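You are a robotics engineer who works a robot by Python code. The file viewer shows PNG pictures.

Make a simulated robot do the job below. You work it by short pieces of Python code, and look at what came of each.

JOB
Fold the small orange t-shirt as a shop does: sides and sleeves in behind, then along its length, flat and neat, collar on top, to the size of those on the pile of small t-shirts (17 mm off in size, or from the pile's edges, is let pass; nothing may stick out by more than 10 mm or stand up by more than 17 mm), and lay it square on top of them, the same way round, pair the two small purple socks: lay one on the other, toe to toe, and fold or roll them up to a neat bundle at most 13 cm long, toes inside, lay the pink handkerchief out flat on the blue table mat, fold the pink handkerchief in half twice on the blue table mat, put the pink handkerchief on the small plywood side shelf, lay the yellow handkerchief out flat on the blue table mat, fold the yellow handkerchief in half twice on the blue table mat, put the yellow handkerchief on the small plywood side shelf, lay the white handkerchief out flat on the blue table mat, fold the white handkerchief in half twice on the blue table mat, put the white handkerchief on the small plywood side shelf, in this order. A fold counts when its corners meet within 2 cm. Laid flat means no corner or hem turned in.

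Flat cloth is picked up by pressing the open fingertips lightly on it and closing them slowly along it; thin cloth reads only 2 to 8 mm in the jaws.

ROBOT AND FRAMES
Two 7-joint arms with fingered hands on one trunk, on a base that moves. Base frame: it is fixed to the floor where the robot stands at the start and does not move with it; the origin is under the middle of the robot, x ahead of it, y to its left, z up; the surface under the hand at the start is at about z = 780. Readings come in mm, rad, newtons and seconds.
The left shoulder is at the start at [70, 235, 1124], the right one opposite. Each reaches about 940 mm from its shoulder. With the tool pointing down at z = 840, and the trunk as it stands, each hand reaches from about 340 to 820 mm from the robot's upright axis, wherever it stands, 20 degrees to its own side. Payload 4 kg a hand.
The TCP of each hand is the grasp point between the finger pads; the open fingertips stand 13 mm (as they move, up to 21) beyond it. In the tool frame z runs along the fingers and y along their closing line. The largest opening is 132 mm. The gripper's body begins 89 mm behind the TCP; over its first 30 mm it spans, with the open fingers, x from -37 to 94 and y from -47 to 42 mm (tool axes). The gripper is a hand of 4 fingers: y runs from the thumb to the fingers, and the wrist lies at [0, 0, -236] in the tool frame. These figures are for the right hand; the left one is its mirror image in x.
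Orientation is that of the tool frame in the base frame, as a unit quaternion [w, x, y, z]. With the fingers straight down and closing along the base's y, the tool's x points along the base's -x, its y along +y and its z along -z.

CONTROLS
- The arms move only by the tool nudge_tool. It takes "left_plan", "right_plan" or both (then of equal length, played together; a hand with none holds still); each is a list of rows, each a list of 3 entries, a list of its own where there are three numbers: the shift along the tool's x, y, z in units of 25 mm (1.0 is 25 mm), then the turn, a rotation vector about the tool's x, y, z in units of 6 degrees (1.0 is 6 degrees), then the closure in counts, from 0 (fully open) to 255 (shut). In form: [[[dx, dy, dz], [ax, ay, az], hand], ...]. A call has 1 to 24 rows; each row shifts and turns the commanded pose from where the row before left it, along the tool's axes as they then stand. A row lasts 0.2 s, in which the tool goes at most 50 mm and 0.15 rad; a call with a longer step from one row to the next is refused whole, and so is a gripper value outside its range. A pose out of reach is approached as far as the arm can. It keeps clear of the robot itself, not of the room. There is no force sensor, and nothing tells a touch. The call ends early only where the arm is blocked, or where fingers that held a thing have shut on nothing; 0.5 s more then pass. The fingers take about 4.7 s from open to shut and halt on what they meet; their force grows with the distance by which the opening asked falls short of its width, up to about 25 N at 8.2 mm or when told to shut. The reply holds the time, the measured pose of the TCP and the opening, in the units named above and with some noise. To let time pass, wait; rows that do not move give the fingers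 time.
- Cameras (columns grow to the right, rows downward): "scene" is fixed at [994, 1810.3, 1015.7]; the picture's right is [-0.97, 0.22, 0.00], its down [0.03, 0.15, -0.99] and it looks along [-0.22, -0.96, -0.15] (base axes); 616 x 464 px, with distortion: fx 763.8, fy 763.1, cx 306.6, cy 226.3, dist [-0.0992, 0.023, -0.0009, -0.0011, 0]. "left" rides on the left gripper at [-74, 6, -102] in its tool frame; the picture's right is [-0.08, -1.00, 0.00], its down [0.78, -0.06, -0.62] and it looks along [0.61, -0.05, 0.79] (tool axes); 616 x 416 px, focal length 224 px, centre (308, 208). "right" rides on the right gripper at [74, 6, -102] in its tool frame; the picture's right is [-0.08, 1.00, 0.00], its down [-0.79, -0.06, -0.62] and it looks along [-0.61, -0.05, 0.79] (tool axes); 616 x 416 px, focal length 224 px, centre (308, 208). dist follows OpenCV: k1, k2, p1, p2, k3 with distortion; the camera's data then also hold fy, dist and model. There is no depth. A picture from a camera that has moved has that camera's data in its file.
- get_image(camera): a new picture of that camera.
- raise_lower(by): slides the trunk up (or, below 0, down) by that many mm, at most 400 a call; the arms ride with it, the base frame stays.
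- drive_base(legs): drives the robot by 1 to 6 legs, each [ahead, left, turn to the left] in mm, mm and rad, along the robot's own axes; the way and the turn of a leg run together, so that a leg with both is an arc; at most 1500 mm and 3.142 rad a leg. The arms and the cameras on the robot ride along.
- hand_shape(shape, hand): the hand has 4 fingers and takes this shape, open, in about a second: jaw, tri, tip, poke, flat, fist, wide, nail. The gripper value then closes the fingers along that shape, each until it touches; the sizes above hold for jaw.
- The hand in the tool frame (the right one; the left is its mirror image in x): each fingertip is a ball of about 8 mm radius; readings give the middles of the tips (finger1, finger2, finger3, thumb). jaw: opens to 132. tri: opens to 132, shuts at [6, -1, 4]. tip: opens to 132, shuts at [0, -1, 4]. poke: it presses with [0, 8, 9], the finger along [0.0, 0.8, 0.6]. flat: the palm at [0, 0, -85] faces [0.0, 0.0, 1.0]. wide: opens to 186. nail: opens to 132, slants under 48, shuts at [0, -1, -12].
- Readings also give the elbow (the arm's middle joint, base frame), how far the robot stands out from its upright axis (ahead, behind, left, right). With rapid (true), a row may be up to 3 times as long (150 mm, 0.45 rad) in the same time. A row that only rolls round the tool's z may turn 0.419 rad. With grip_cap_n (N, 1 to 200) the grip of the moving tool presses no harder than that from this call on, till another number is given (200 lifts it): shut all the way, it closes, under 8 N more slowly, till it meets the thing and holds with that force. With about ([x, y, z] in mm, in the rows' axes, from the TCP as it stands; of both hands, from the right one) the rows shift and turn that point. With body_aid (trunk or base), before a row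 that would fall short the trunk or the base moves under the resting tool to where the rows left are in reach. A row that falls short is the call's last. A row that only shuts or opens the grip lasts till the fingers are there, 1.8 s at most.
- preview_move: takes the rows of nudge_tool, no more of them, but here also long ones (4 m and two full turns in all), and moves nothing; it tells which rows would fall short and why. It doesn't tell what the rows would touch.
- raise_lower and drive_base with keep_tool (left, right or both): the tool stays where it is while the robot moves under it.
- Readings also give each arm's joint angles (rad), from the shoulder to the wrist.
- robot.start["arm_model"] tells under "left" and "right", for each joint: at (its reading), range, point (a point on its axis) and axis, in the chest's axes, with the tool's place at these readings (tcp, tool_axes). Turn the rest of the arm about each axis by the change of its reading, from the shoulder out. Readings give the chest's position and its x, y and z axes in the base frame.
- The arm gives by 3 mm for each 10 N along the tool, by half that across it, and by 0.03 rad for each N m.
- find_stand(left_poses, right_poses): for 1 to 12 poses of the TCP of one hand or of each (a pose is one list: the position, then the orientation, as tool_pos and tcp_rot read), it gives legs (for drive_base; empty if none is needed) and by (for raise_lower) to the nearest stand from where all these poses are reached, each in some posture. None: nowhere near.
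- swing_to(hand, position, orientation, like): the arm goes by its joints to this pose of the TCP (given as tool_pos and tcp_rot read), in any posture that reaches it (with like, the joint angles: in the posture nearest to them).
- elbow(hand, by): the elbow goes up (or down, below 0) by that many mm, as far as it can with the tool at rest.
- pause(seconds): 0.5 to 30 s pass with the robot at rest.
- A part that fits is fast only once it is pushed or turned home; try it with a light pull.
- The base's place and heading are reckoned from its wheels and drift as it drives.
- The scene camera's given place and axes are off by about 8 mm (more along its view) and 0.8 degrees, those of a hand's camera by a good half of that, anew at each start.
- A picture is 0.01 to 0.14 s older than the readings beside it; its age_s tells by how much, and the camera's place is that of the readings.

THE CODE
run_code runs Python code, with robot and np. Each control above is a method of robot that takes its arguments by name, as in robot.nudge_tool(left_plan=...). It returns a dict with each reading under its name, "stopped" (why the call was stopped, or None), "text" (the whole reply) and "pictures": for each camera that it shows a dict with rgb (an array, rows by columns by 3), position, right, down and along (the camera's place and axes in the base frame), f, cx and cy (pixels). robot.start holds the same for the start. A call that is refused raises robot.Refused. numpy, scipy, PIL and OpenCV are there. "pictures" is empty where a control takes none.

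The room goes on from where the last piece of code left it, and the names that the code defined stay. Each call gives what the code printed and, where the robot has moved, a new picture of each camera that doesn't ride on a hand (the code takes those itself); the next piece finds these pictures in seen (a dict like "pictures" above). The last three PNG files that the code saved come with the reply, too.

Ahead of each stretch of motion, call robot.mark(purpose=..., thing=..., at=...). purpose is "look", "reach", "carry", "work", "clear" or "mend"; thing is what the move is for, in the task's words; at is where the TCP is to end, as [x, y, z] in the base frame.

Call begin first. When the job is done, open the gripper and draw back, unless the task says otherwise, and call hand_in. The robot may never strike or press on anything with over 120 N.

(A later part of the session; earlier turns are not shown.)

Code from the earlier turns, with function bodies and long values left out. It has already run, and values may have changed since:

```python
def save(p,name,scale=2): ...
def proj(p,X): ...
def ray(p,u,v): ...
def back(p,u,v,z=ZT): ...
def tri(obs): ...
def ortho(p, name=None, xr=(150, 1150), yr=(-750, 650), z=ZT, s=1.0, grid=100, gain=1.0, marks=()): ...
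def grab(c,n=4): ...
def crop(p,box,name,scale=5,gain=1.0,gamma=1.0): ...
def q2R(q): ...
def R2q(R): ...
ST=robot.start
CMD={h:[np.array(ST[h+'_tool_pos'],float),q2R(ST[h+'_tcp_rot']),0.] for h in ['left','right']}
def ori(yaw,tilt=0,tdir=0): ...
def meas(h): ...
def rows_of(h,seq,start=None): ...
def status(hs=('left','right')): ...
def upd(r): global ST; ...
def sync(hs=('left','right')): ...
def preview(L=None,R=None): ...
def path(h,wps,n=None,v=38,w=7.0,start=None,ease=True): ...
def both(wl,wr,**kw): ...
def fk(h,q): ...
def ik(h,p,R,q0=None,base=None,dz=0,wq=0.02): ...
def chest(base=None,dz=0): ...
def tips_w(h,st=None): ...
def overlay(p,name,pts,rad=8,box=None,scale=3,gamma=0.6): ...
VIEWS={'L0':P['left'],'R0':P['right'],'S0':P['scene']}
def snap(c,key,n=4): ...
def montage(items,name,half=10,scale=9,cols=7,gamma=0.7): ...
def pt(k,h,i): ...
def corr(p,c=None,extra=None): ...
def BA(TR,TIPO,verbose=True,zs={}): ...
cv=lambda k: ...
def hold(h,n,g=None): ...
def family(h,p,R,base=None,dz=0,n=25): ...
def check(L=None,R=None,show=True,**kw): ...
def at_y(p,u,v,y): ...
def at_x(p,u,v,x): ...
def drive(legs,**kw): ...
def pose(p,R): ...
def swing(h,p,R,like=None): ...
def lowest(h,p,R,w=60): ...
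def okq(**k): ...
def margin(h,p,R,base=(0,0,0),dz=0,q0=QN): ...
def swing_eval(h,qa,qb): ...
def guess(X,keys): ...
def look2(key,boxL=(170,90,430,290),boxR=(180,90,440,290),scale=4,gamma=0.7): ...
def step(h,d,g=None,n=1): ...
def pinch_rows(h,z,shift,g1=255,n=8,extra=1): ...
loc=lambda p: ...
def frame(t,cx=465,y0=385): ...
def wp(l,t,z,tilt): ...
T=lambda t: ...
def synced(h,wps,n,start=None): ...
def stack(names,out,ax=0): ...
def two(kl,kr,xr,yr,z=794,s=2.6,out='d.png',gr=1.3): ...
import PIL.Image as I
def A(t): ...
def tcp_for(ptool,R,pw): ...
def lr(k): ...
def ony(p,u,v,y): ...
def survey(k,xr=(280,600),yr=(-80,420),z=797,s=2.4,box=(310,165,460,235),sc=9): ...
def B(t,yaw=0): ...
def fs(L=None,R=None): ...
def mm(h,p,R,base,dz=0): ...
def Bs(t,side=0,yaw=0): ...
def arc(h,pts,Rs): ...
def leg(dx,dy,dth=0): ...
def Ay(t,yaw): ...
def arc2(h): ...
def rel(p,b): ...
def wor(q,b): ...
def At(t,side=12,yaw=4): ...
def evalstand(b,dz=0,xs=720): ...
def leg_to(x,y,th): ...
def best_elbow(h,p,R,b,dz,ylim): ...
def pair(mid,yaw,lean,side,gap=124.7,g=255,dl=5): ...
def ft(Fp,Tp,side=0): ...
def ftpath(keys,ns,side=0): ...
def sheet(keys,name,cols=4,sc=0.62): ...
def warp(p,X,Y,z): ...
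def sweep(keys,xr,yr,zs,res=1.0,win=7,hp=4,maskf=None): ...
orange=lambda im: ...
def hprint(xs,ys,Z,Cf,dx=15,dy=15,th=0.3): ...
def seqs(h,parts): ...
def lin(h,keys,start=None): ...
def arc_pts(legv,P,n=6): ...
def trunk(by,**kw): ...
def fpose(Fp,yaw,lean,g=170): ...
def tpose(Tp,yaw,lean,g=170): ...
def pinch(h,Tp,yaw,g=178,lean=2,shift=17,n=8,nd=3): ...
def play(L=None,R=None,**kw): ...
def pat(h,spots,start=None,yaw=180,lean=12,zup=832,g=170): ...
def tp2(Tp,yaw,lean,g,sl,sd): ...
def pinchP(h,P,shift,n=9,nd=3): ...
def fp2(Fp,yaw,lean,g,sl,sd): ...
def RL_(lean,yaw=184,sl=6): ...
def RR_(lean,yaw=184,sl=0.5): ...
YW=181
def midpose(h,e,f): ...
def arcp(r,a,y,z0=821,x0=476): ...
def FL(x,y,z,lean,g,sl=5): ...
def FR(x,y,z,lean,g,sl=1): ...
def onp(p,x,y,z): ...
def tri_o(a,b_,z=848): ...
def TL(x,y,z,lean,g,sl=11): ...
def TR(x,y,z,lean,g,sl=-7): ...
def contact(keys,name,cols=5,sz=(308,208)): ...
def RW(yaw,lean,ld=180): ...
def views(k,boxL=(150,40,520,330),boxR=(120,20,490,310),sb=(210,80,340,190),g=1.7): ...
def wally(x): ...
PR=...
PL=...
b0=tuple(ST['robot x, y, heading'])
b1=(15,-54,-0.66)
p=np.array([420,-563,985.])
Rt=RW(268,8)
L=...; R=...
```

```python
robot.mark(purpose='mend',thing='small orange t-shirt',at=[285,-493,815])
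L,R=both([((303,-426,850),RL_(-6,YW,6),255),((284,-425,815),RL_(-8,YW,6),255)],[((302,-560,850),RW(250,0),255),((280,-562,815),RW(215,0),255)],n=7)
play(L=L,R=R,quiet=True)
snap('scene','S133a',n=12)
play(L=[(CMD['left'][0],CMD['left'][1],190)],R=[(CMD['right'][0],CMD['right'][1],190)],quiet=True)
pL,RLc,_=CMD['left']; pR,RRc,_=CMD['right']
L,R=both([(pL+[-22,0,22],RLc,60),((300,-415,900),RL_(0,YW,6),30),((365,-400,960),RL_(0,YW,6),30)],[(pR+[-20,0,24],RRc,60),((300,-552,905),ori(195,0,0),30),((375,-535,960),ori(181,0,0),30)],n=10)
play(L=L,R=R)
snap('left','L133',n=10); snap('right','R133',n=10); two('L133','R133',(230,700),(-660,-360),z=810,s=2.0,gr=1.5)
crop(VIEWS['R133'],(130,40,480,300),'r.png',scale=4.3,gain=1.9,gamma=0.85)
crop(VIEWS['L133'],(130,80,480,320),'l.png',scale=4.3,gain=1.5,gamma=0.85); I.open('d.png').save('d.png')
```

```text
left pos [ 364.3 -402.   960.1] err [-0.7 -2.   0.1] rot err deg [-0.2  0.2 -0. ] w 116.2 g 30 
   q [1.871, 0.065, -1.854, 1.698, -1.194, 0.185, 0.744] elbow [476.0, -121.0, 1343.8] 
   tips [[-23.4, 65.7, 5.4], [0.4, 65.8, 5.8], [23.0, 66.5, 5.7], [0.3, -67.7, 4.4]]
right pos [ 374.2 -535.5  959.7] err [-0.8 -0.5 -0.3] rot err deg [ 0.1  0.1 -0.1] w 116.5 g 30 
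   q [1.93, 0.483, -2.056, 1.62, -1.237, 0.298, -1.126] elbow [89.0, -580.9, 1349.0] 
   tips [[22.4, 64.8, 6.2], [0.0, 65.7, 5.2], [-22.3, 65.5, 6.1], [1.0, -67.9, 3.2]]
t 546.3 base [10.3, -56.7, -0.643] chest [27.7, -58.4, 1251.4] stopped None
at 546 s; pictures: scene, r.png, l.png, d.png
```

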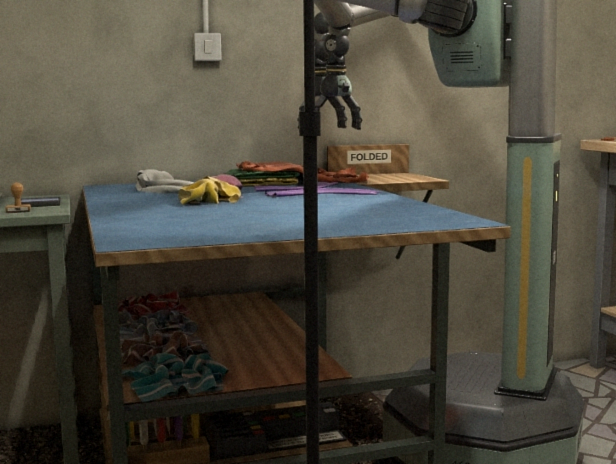

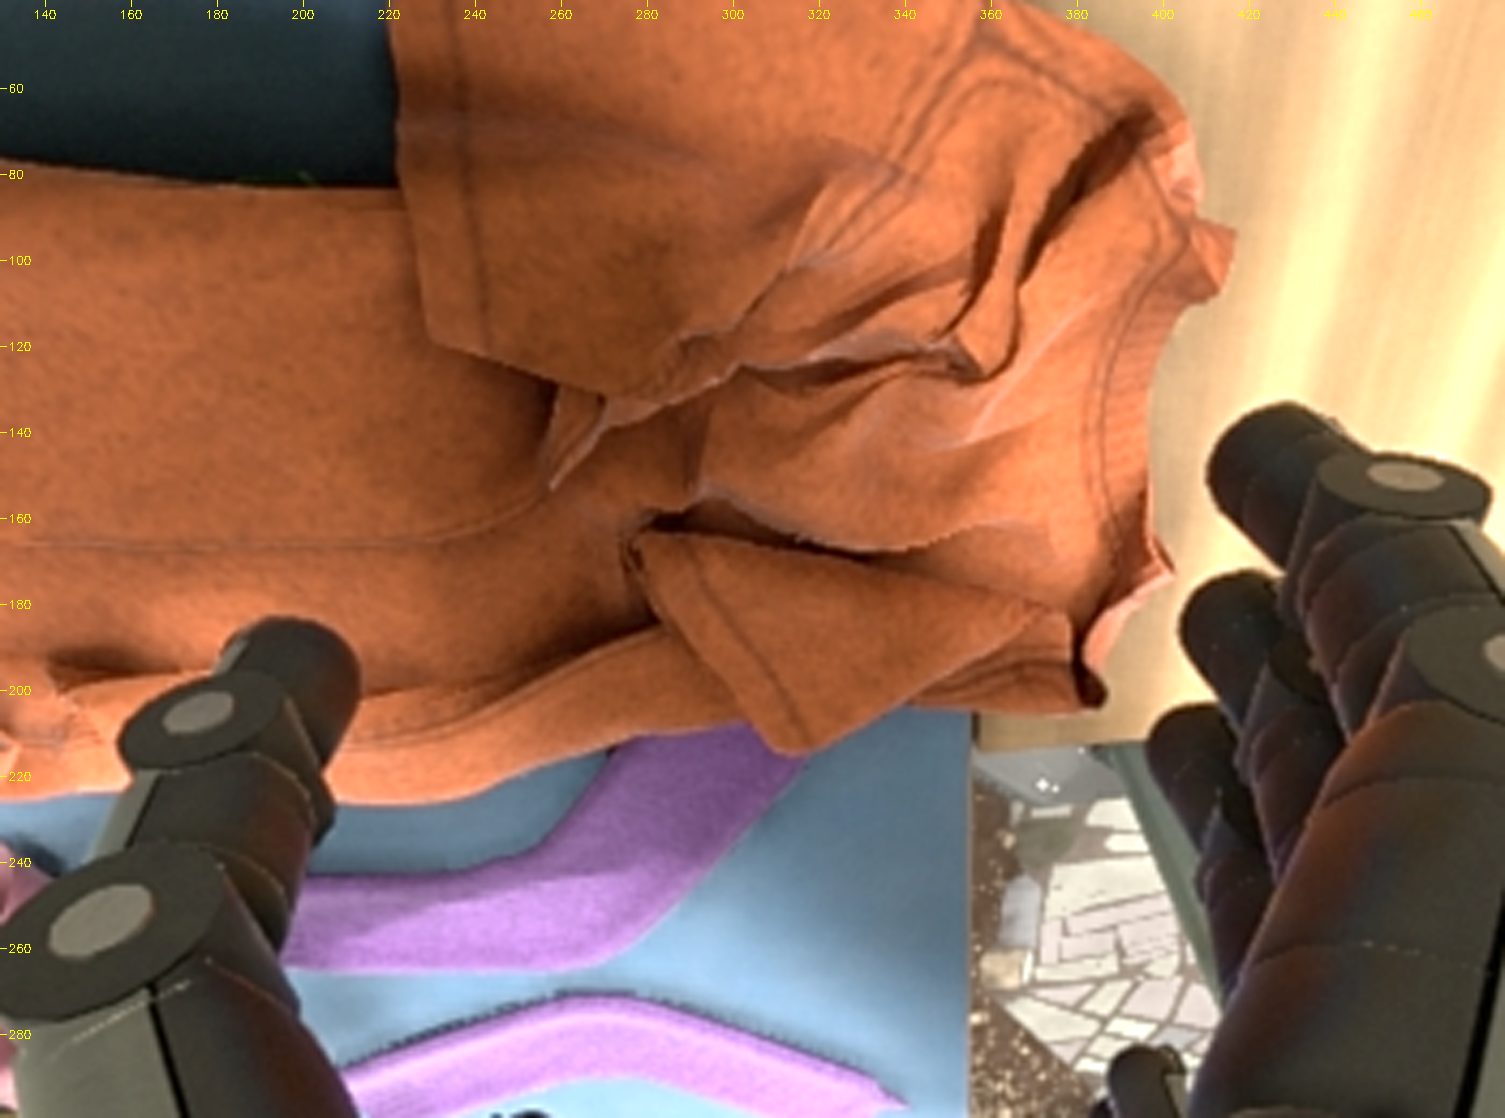

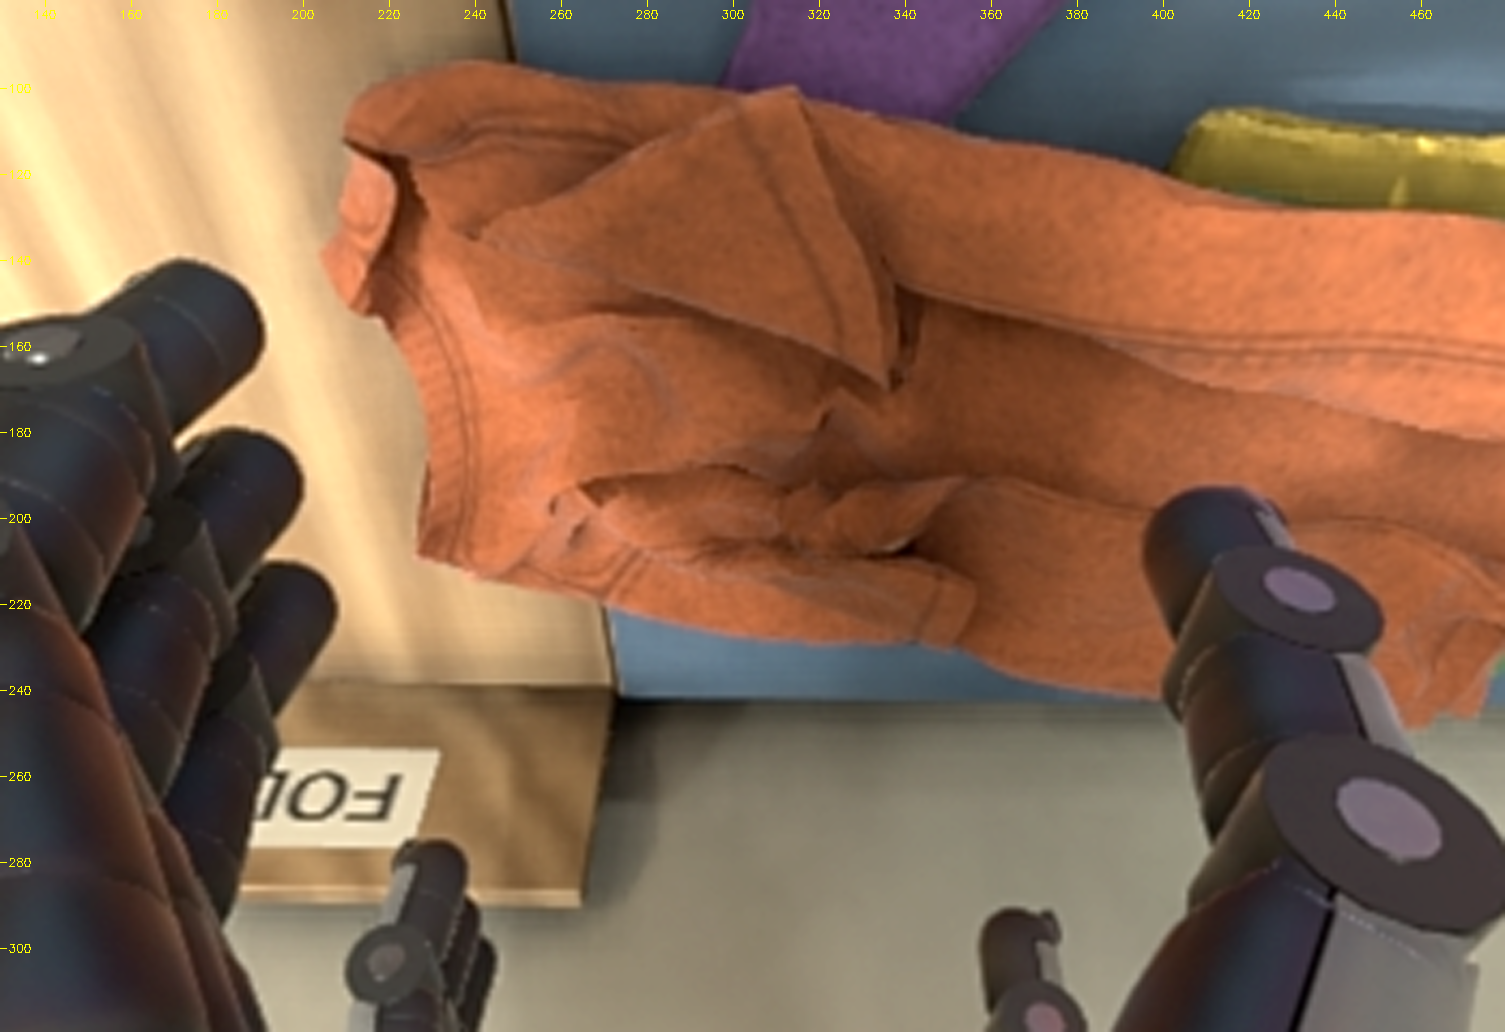

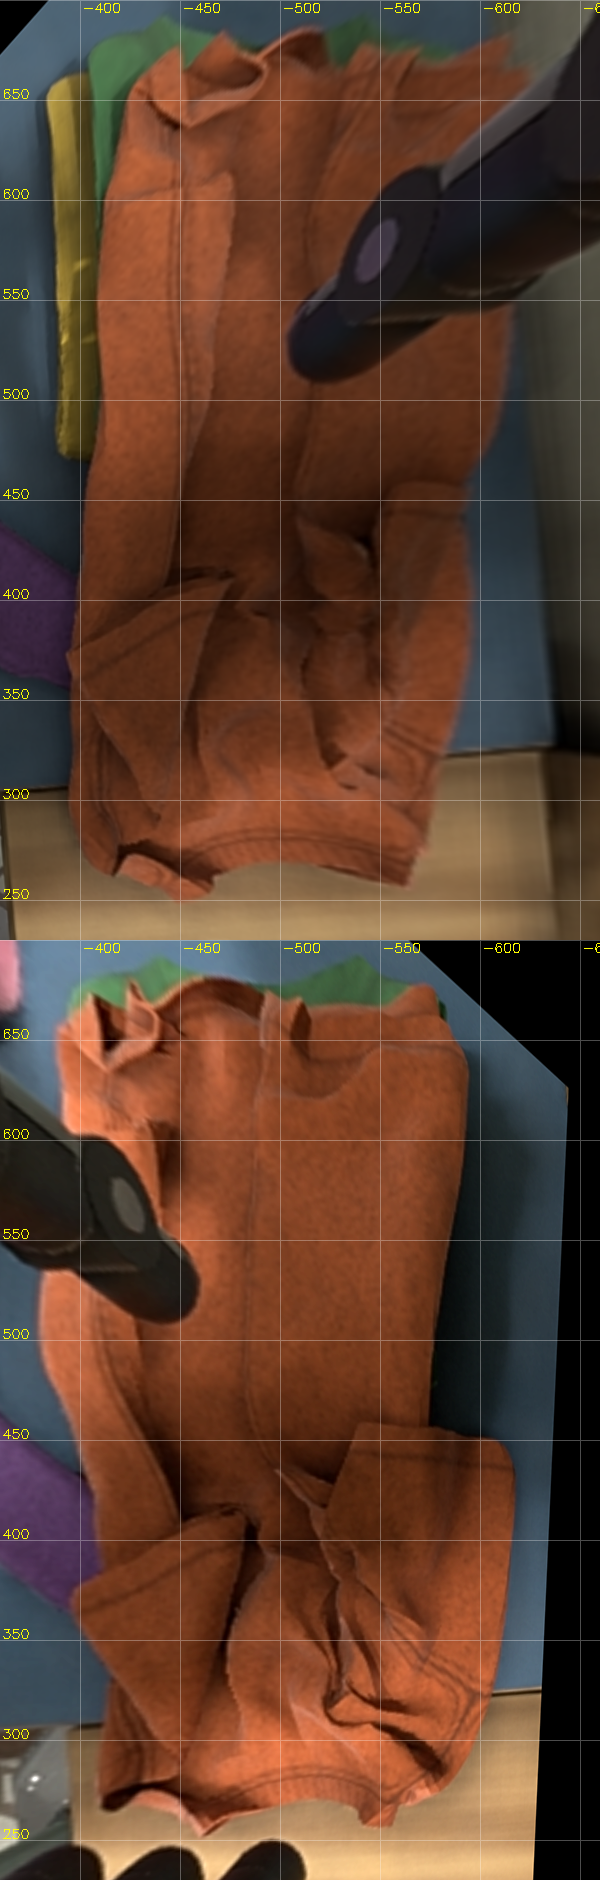

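```python
snap('scene','S133',n=24); crop(VIEWS['S133'],(220,150,380,195),'s.png',scale=10,gamma=0.6)
pl=cv('L133'); pr=cv('R133'); ps=cv('S133')
for nm,a,b_ in [('r sleeve lower corner',(352,209),(229,119)),('r sleeve top corner',(352,229),(223,26)),('l sleeve corner',(314,100),(312,214)),('l sleeve inner',(337,169),(277,163)),('pleat tip',(262,194),(357,127)),('back bulge',(322,174),(294,153)),('r neck',(227,208),(412,108)),('l neck',(212,151),(402,173)),('l shoulder',(209,111),(386,203)),('r shoulder pt',(278,216),(357,47))]:
    X,e=tri([(pl,)+a,(pr,)+b_]); print(nm,np.round(X),e)
ortho(pr,'_a.png',xr=(230,500),yr=(-660,-370),z=803,s=3.8,grid=50,gain=1.8)
ortho(pl,'_b.png',xr=(230,500),yr=(-660,-370),z=803,s=3.8,grid=50,gain=1.6)
```

```text
r sleeve lower corner [ 452. -541.  815.] [array([3.8, 1.2]), array([ 5.5, -0.8])]
r sleeve top corner [ 460. -619.  783.] [array([-4.3, -0.9]), array([-8. ,  1.3])]
l sleeve corner [ 373. -395.  806.] [array([-0.4, -0. ]), array([-0.3,  0. ])]
l sleeve inner [ 414. -480.  803.] [array([0.5, 0.1]), array([ 0.5, -0.1])]
pleat tip [ 315. -524.  813.] [array([ 1.4, -0.1]), array([1.8, 0. ])]
back bulge [ 393. -491.  800.] [array([-1.1, -0.1]), array([-1.2,  0.1])]
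r neck [ 265. -545.  825.] [array([ 0.4, -0.1]), array([0.6, 0. ])]
l neck [ 255. -463.  812.] [array([-1. ,  0.1]), array([-0.9, -0.1])]
l shoulder [ 265. -414.  812.] [array([ 1.6, -0.1]), array([1.1, 0.2])]
r shoulder pt [ 326. -596.  787.] [array([-3.9,  0.4]), array([-6.8,  0.8])]
at 546 s; pictures: s.png, _a.png, _b.png
```

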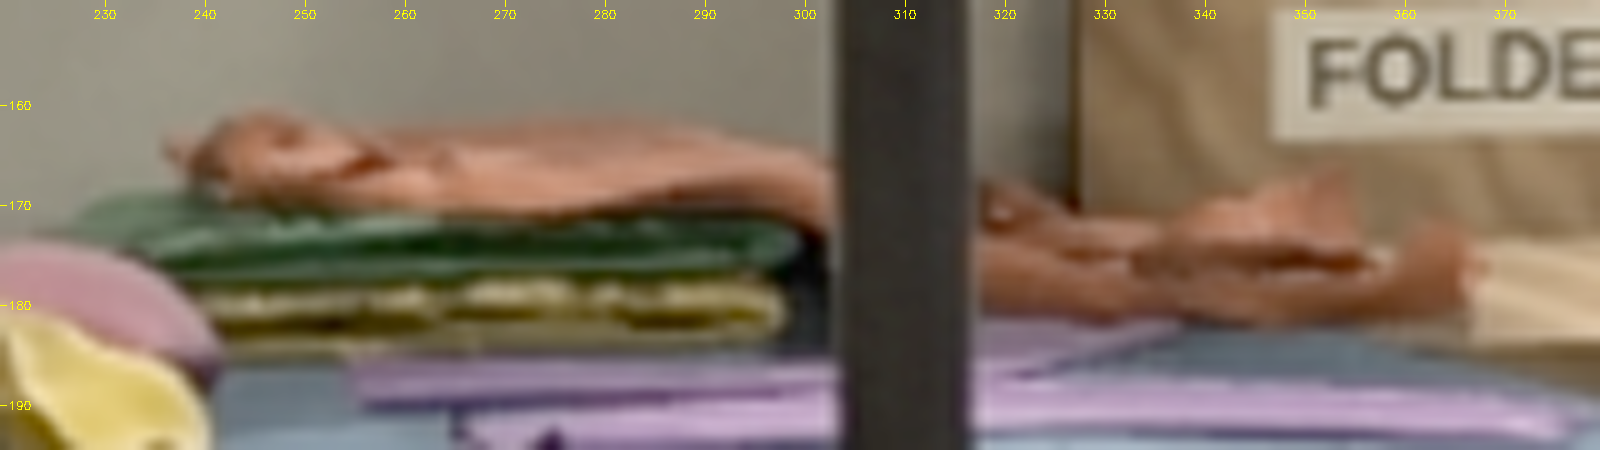

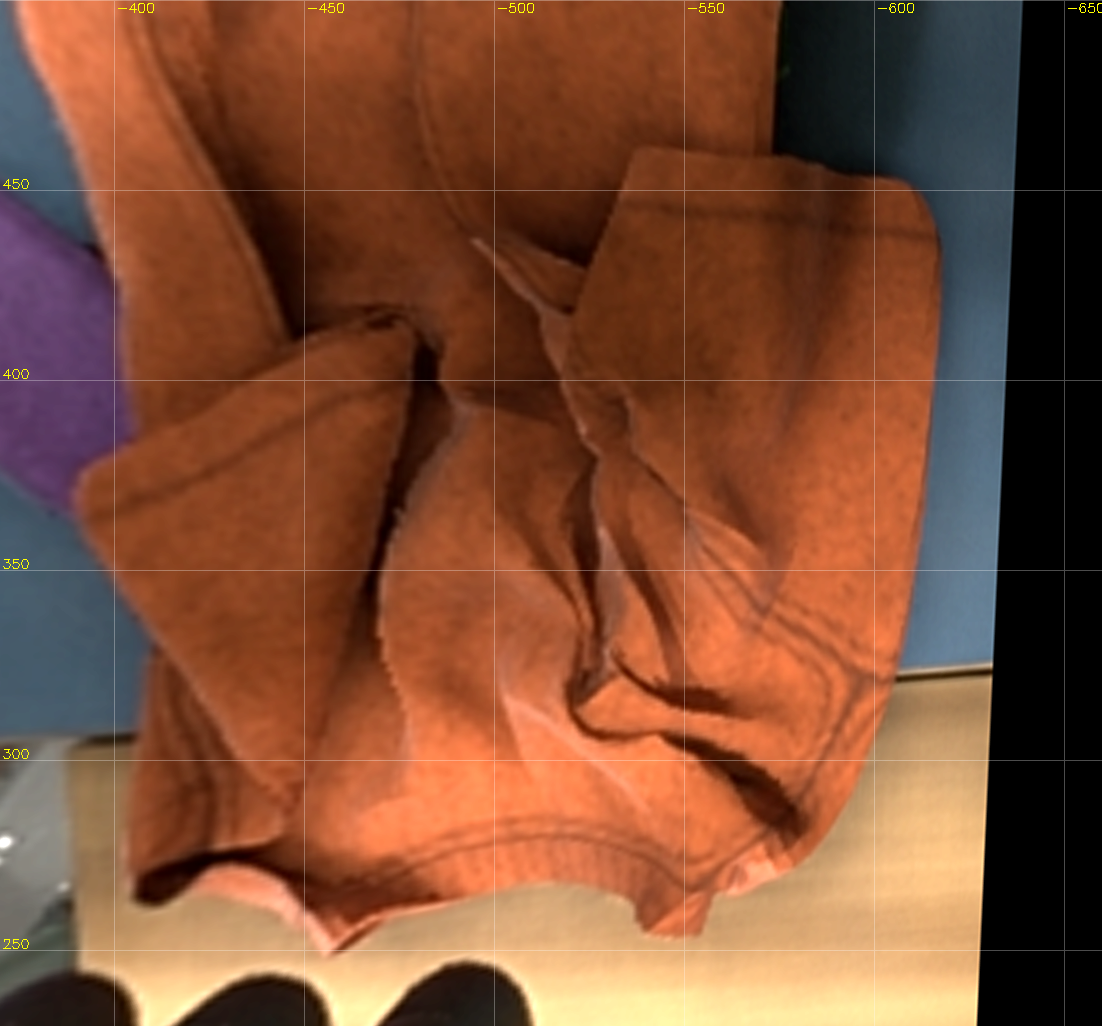

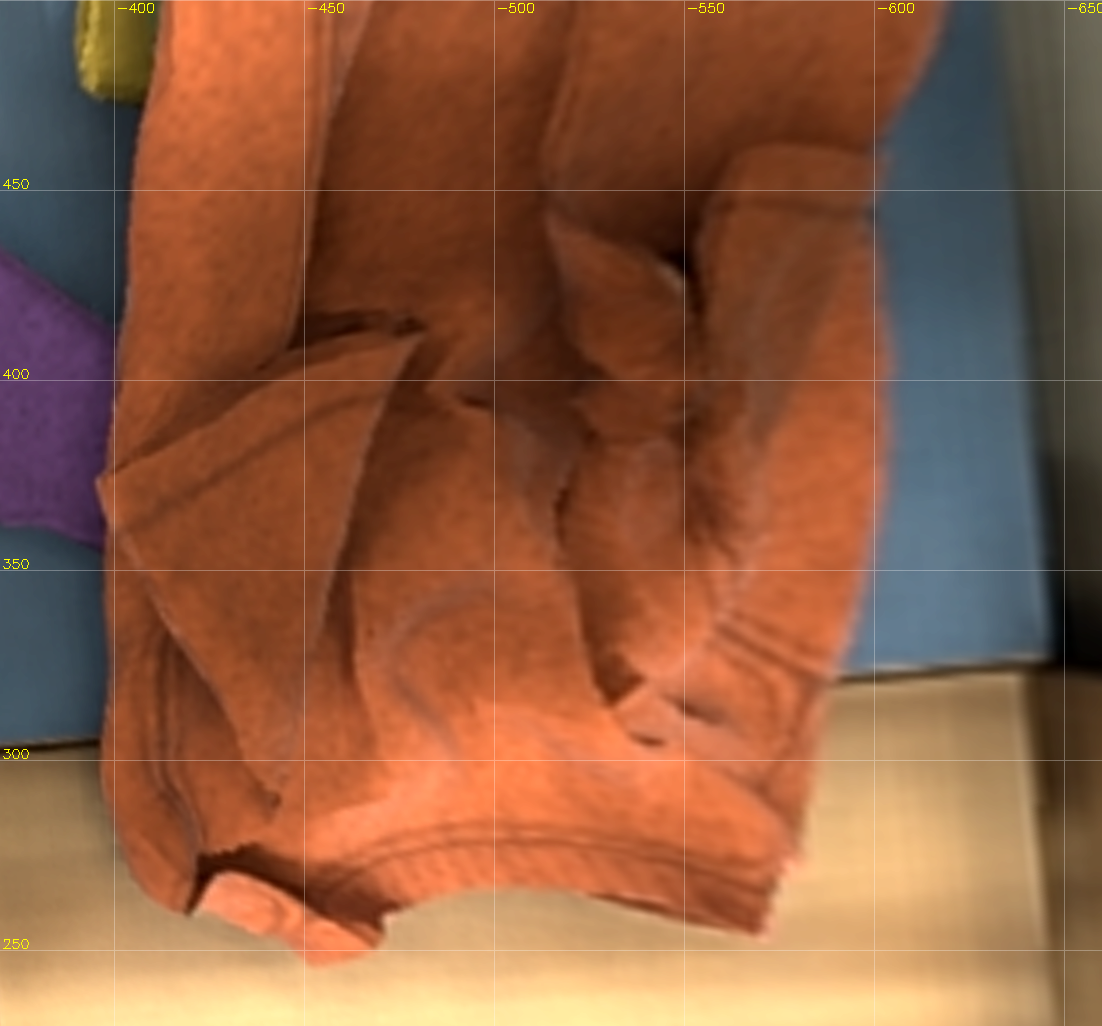

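```python
robot.mark(purpose='mend',thing='small orange t-shirt',at=[420,-595,865])
PLh=fpose((375,-385,855),77,2,180); PRh=fpose((422,-627,850),266,10,175)
b=tuple(ST['robot x, y, heading']); print(mm('left',PLh[0],PLh[1],b),best_elbow('right',PRh[0],PRh[1],b,0,-700))
L,R=both([PLh],[PRh],n=14)
play(L=L,R=R)
snap('left','L134',n=10); snap('right','R134',n=10)
ortho(cv('L134'),'_a.png',xr=(260,500),yr=(-660,-350),z=803,s=3.2,grid=50,gain=1.4)
ortho(cv('R134'),'_b.png',xr=(260,500),yr=(-660,-350),z=798,s=3.2,grid=50,gain=1.8)
lr('134')
```

```text
0.35 (0.19, array([ 159., -559., 1286.]))
left pos [ 368.1 -414.2  860.6] err [-0.7 -2.4 -0.4] rot err deg [-0.3 -0.2 -0.1] w 37.8 g 180 
   q [1.855, -0.143, -2.217, 1.515, -0.871, 0.288, -1.038] elbow [432.9, -172.0, 1326.9] 
   tips [[-22.4, 27.1, 5.5], [-0.4, 27.0, 5.3], [23.0, 27.1, 5.6], [0.3, -27.8, 4.1]]
right pos [ 424.2 -595.9  861.8] err [0.3 3.5 1.8] rot err deg [-0.2 -0.1  0.5] w 42.3 g 175 
   q [1.74, 0.288, -2.342, 1.056, -0.92, 0.646, -2.845] elbow [152.0, -553.1, 1285.0] 
   tips [[22.8, 27.0, 5.1], [0.7, 28.9, 4.3], [-22.6, 29.3, 4.6], [-0.3, -30.1, 3.6]]
t 550.2 base [10.2, -56.6, -0.643] chest [24.5, -54.2, 1251.4] stopped None
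at 550 s; pictures: scene, _a.png, _b.png, lr.png
```

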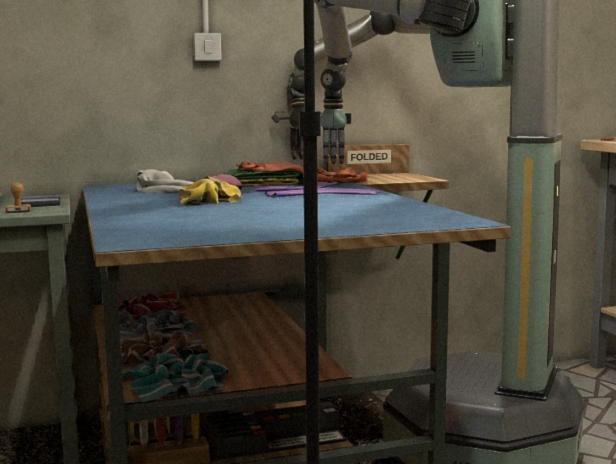

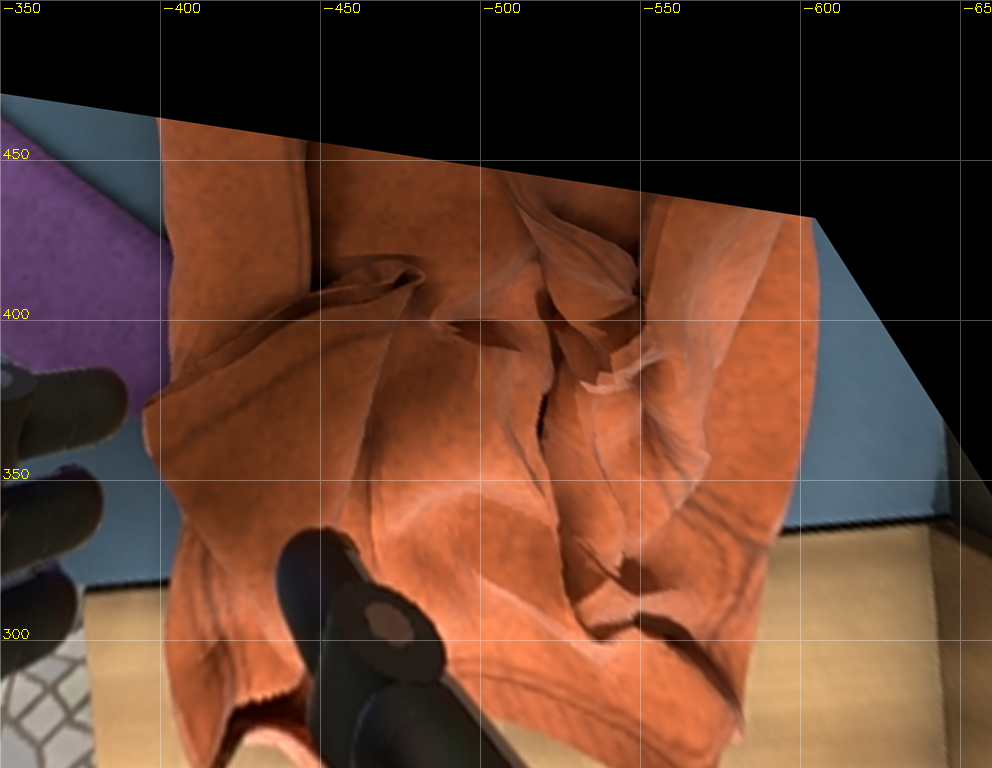

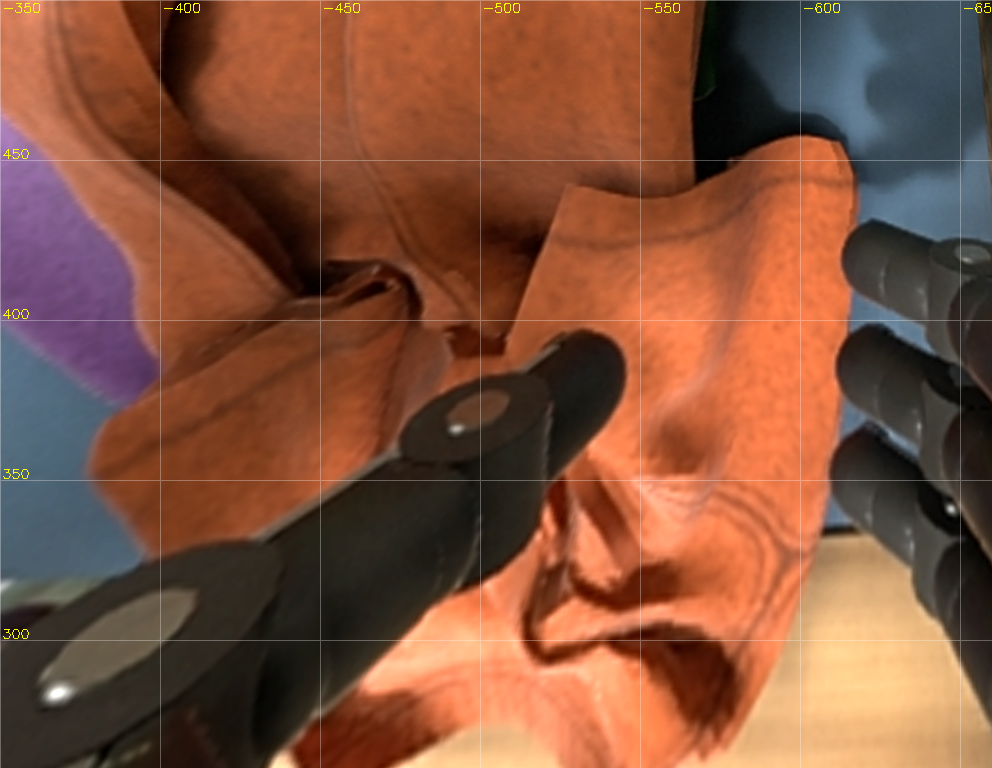

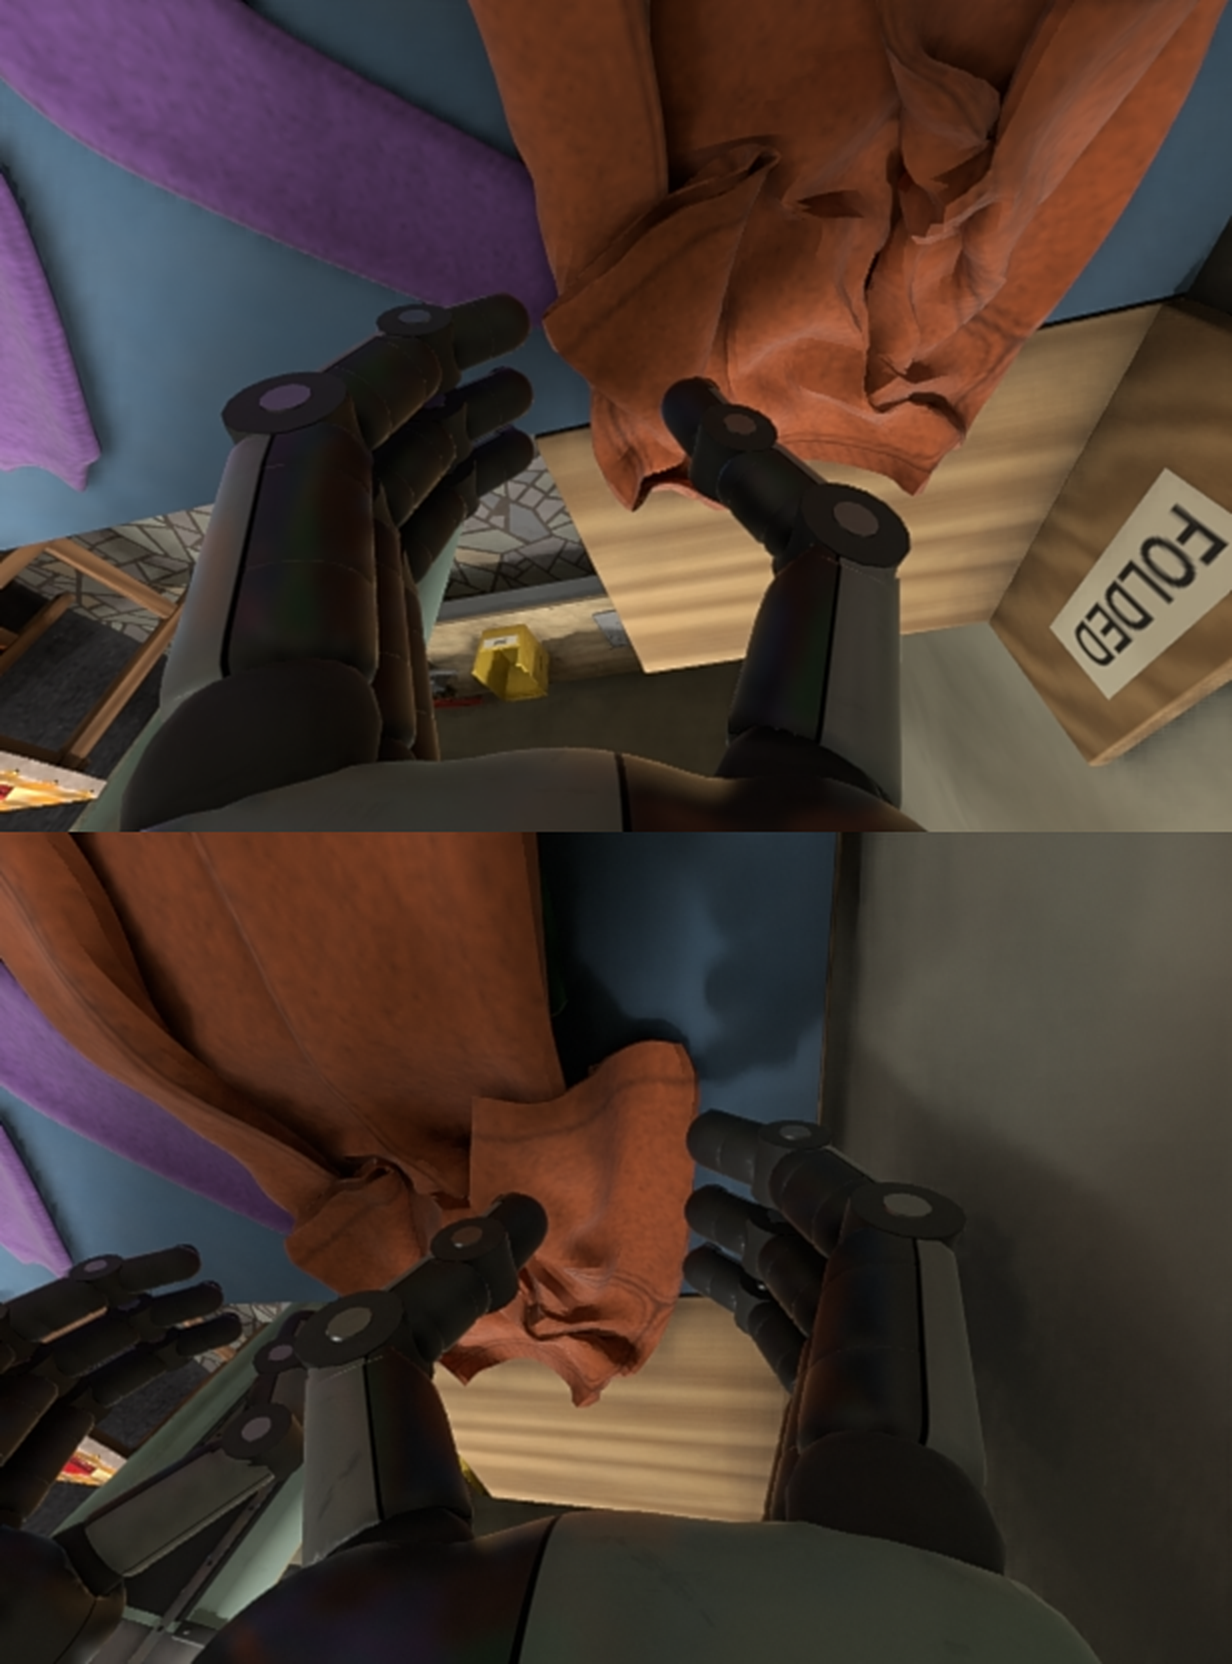

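```python
r=robot.get_image(camera='scene'); print(r.get('right_tool_pos'),r.get('left_tool_pos'),r.get('chest position'))
q=np.array(ST['right_joint angles']); c,A_=chest(); t,Rr,pts=fk('right',q); print(np.round([A_@p+c for p in pts]),np.round(A_@t+c))
pr=cv('R134'); pl=cv('L134'); 
print('table edge',[np.round(back(pr,u,v,784)) for u,v in [(417,0),(412,70),(408,140)]])
print('backboard base',[np.round(back(pl,u,v,779)) for u,v in [(581,152),(494,311)]],[np.round(back(pr,u,v,779)) for u,v in [(393,300),(385,343)]])
crop(VIEWS['L134'],(480,60,616,260),'l.png',scale=6,gain=2.2,gamma=0.7)
```

```text
None None None
[[ -18. -226. 1251.]
 [ -62. -284. 1252.]
 [  -1. -367. 1268.]
 [ 161. -550. 1286.]
 [ 409. -601. 1162.]
 [ 421. -635. 1093.]
 [ 422. -626. 1039.]] [ 424. -595.  860.]
table edge [array([ 506., -657.,  784.]), array([ 471., -660.,  784.]), array([ 422., -664.,  784.])]
backboard base [array([ 319., -672.,  779.]), array([  17., -697.,  779.])] [array([ 182., -677.,  779.]), array([  37., -678.,  779.])]
at 550 s; pictures: l.png
```

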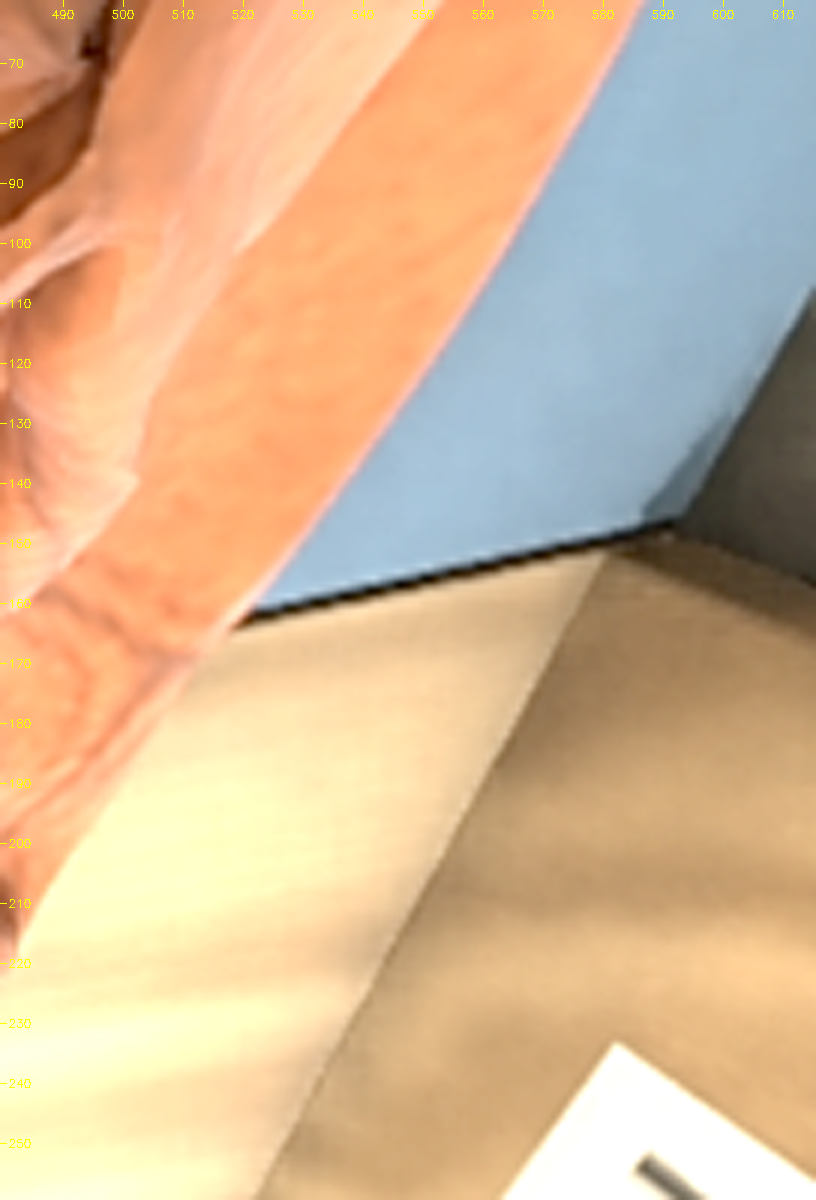

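```python
robot.mark(purpose='mend',thing='small orange t-shirt',at=[420,-600,830])
PRp=fpose((422,-627,791.2),266,-1,200); PRu=fpose((422,-620,835),266,-3,200)
PLp=fpose((369,-385,807),77,-1,185)
L,R=both([fpose((369,-385,835),77,0,185),PLp],[PRu,PRp],n=6)
play(L=L,R=R)
uL=np.array([np.cos(np.radians(77)),np.sin(np.radians(77)),0]); uR=np.array([np.cos(np.radians(266)),np.sin(np.radians(266)),0])
L=lin('left',[(PLp[0]-uL*2,PLp[1],255,7),(PLp[0]-uL*2,PLp[1],255,1),(PLp[0]-uL*8+[0,0,35],PLp[1],255,3)])
R=lin('right',[(PRp[0]-uR*2,PRp[1],255,7),(PRp[0]-uR*2,PRp[1],255,1),(PRp[0]-uR*4+[-5,0,40],PRp[1],255,3)])
play(L=L,R=R)
snap('left','L135',n=10); snap('right','R135',n=10)
a=np.vstack([VIEWS['L135']['rgb'][0:320,120:586],VIEWS['R135']['rgb'][0:320,20:486]]).astype(np.float32); a=255*(np.clip(a*1.7,0,255)/255)**0.8
I.fromarray(a.astype(np.uint8)).resize((466*3,640*3),I.LANCZOS).save('h.png')
```

```text
left pos [ 362.2 -413.3  811.6] err [-0.8 -2.5  0.1] rot err deg [ 0.2  0.1 -0.1] w 36.0 g 185 
   q [1.672, -0.169, -2.154, 1.374, -1.018, 0.211, -1.15] elbow [432.0, -184.0, 1268.0] 
   tips [[-23.1, 25.1, 5.0], [-0.4, 25.4, 5.3], [23.0, 27.1, 5.6], [0.3, -27.8, 4.1]]
right pos [ 424.4 -605.7  798.9] err [ 0.8 -1.3  3.1] rot err deg [ 0.2 -0.2 -0. ] w 28.0 g 200 
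   q [1.658, 0.234, -2.374, 1.08, -0.878, 0.4, -2.756] elbow [167.1, -542.1, 1258.9] 
   tips [[23.5, 21.4, 4.8], [-0.2, 22.4, 4.7], [-23.3, 22.2, 4.7], [-0.2, -22.7, 3.2]]
t 552.6 base [10.3, -56.7, -0.643] chest [27.0, -58.3, 1253.2] stopped None
left pos [ 361.3 -421.3  846.5] err [ 0.1 -2.7 -0. ] rot err deg [ 0.2  0.1 -0.1] w 0.0 g 255.0 
   q [1.733, -0.168, -2.108, 1.391, -1.059, 0.257, -1.141] elbow [429.9, -183.1, 1290.0] 
   tips [[-22.4, -3.6, 0.8], [-0.1, 15.8, 7.2], [23.5, -4.2, -0.3], [0.4, 0.9, -2.0]]
right pos [ 419.2 -601.2  835.5] err [ 0.3 -0.8 -0.3] rot err deg [-0.  -0.1 -0. ] w 0.0 g 255.0 
   q [1.745, 0.276, -2.351, 1.194, -0.922, 0.387, -2.731] elbow [154.9, -550.9, 1288.0] 
   tips [[22.7, -4.7, -0.1], [0.1, 15.0, 6.6], [-22.5, -4.8, 0.1], [0.0, 5.1, -4.6]]
t 556.6 base [10.3, -56.7, -0.643] chest [27.5, -58.9, 1253.0] stopped None
at 557 s; pictures: scene, h.png
```

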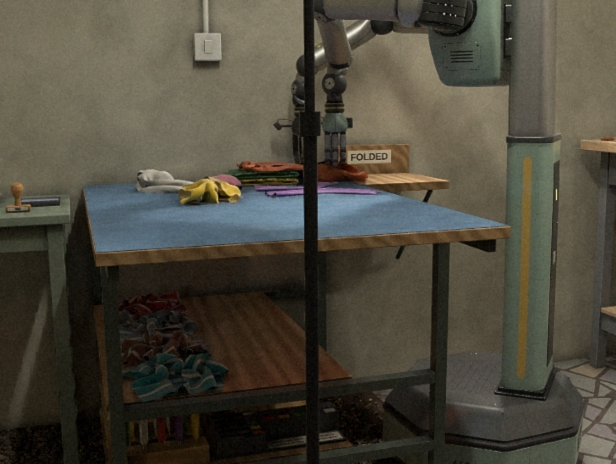

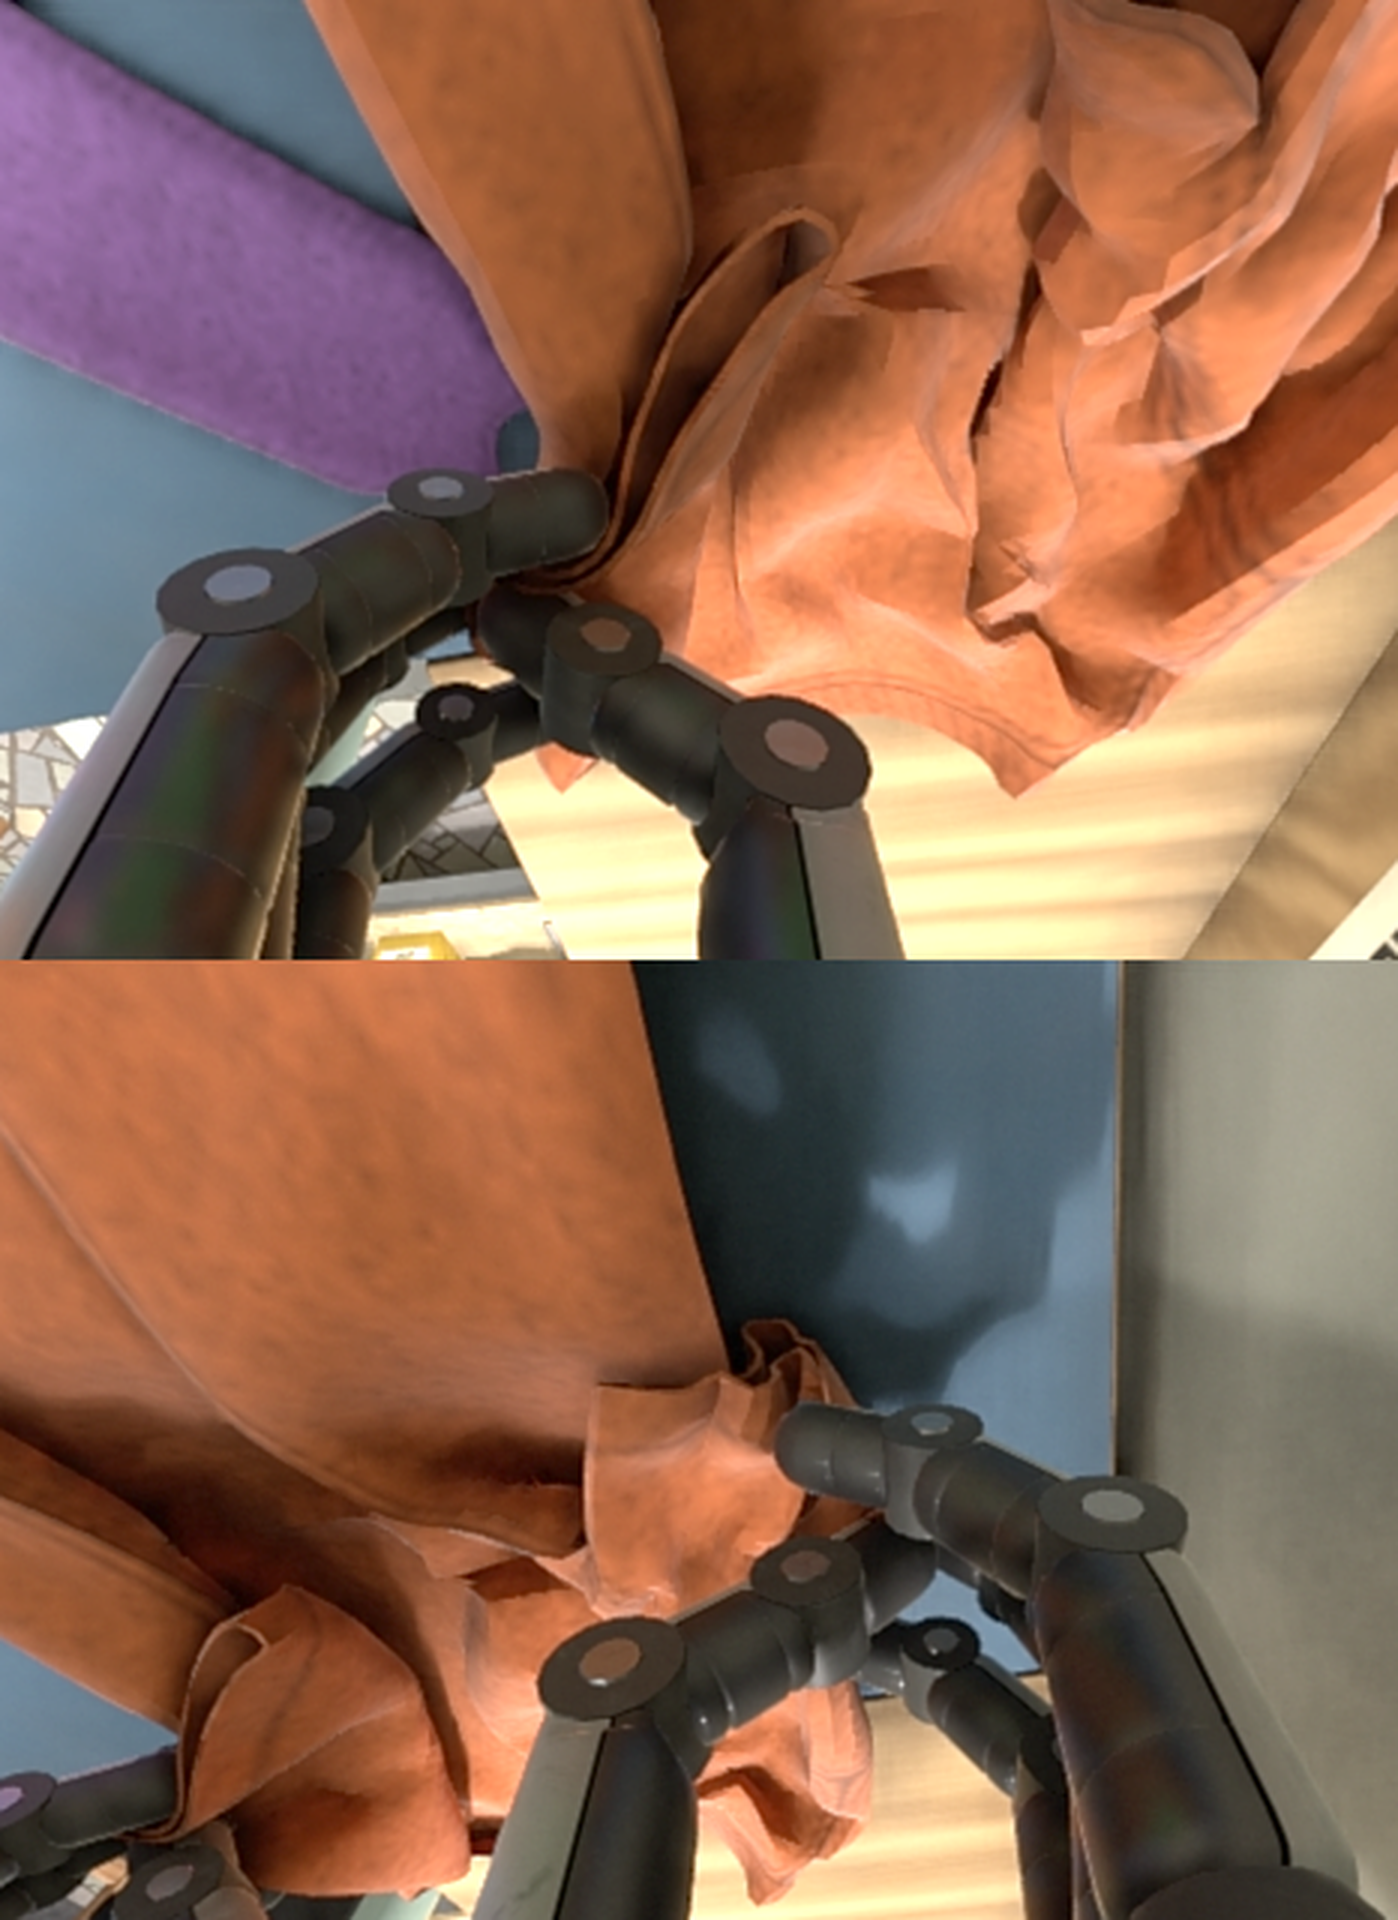

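```python
robot.mark(purpose='work',thing='small orange t-shirt',at=[338,-520,822])
RLf=lambda lean: ori(77,lean,257)
L=path('left',[((353,-460,865),RLf(12),255),((339,-514,826),RLf(24),255)],n=7)
R=path('right',[((400,-601,890),ori(266,4,270),255)],n=7)
play(L=L,R=R,quiet=True)
play(L=[(CMD['left'][0],CMD['left'][1],200)],quiet=True)
L=lin('left',[fpose((336,-522,816),77,24,200)+(3,),fpose((335,-520,850),77,22,170)+(2,)])
L+=path('left',[((330,-400,925),ori(100,8,270),90)],start=L[-1],n=6)
R=[CMD['right']]*6+path('right',[((372,-590,925),ori(268,2,270),255)],n=5)
play(L=L,R=R)
snap('left','L136',n=10); snap('right','R136',n=10)
a=np.vstack([VIEWS['L136']['rgb'][0:320,150:616],VIEWS['R136']['rgb'][0:320,20:486]]).astype(np.float32); a=255*(np.clip(a*1.6,0,255)/255)**0.8
I.fromarray(a.astype(np.uint8)).resize((466*3,640*3),I.LANCZOS).save('h.png')
```

```text
left pos [ 330.1 -402.2  924.5] err [ 0.1 -2.2 -0.5] rot err deg [-0.2 -0.1  0.1] w 83.6 g 90 
   q [1.808, 0.024, -1.874, 1.759, -1.143, 0.066, -0.579] elbow [472.1, -134.9, 1320.8] 
   tips [[-23.3, 49.7, 6.6], [0.2, 51.6, 4.6], [23.8, 51.0, 4.9], [-0.3, -52.6, 4.0]]
right pos [ 371.7 -590.6  924.7] err [-0.3 -0.6 -0.3] rot err deg [ 0.2 -0.1 -0.1] w 0.0 g 255 
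   q [1.979, 0.44, -2.313, 1.532, -1.028, 0.354, -2.695] elbow [95.9, -573.1, 1358.0] 
   tips [[22.9, -13.1, -1.7], [0.5, 17.2, 11.2], [-23.6, -11.2, -0.7], [0.3, 6.2, 0.5]]
t 563.4 base [10.3, -56.7, -0.643] chest [27.6, -58.9, 1250.8] stopped None
at 571 s; pictures: scene, h.png
```

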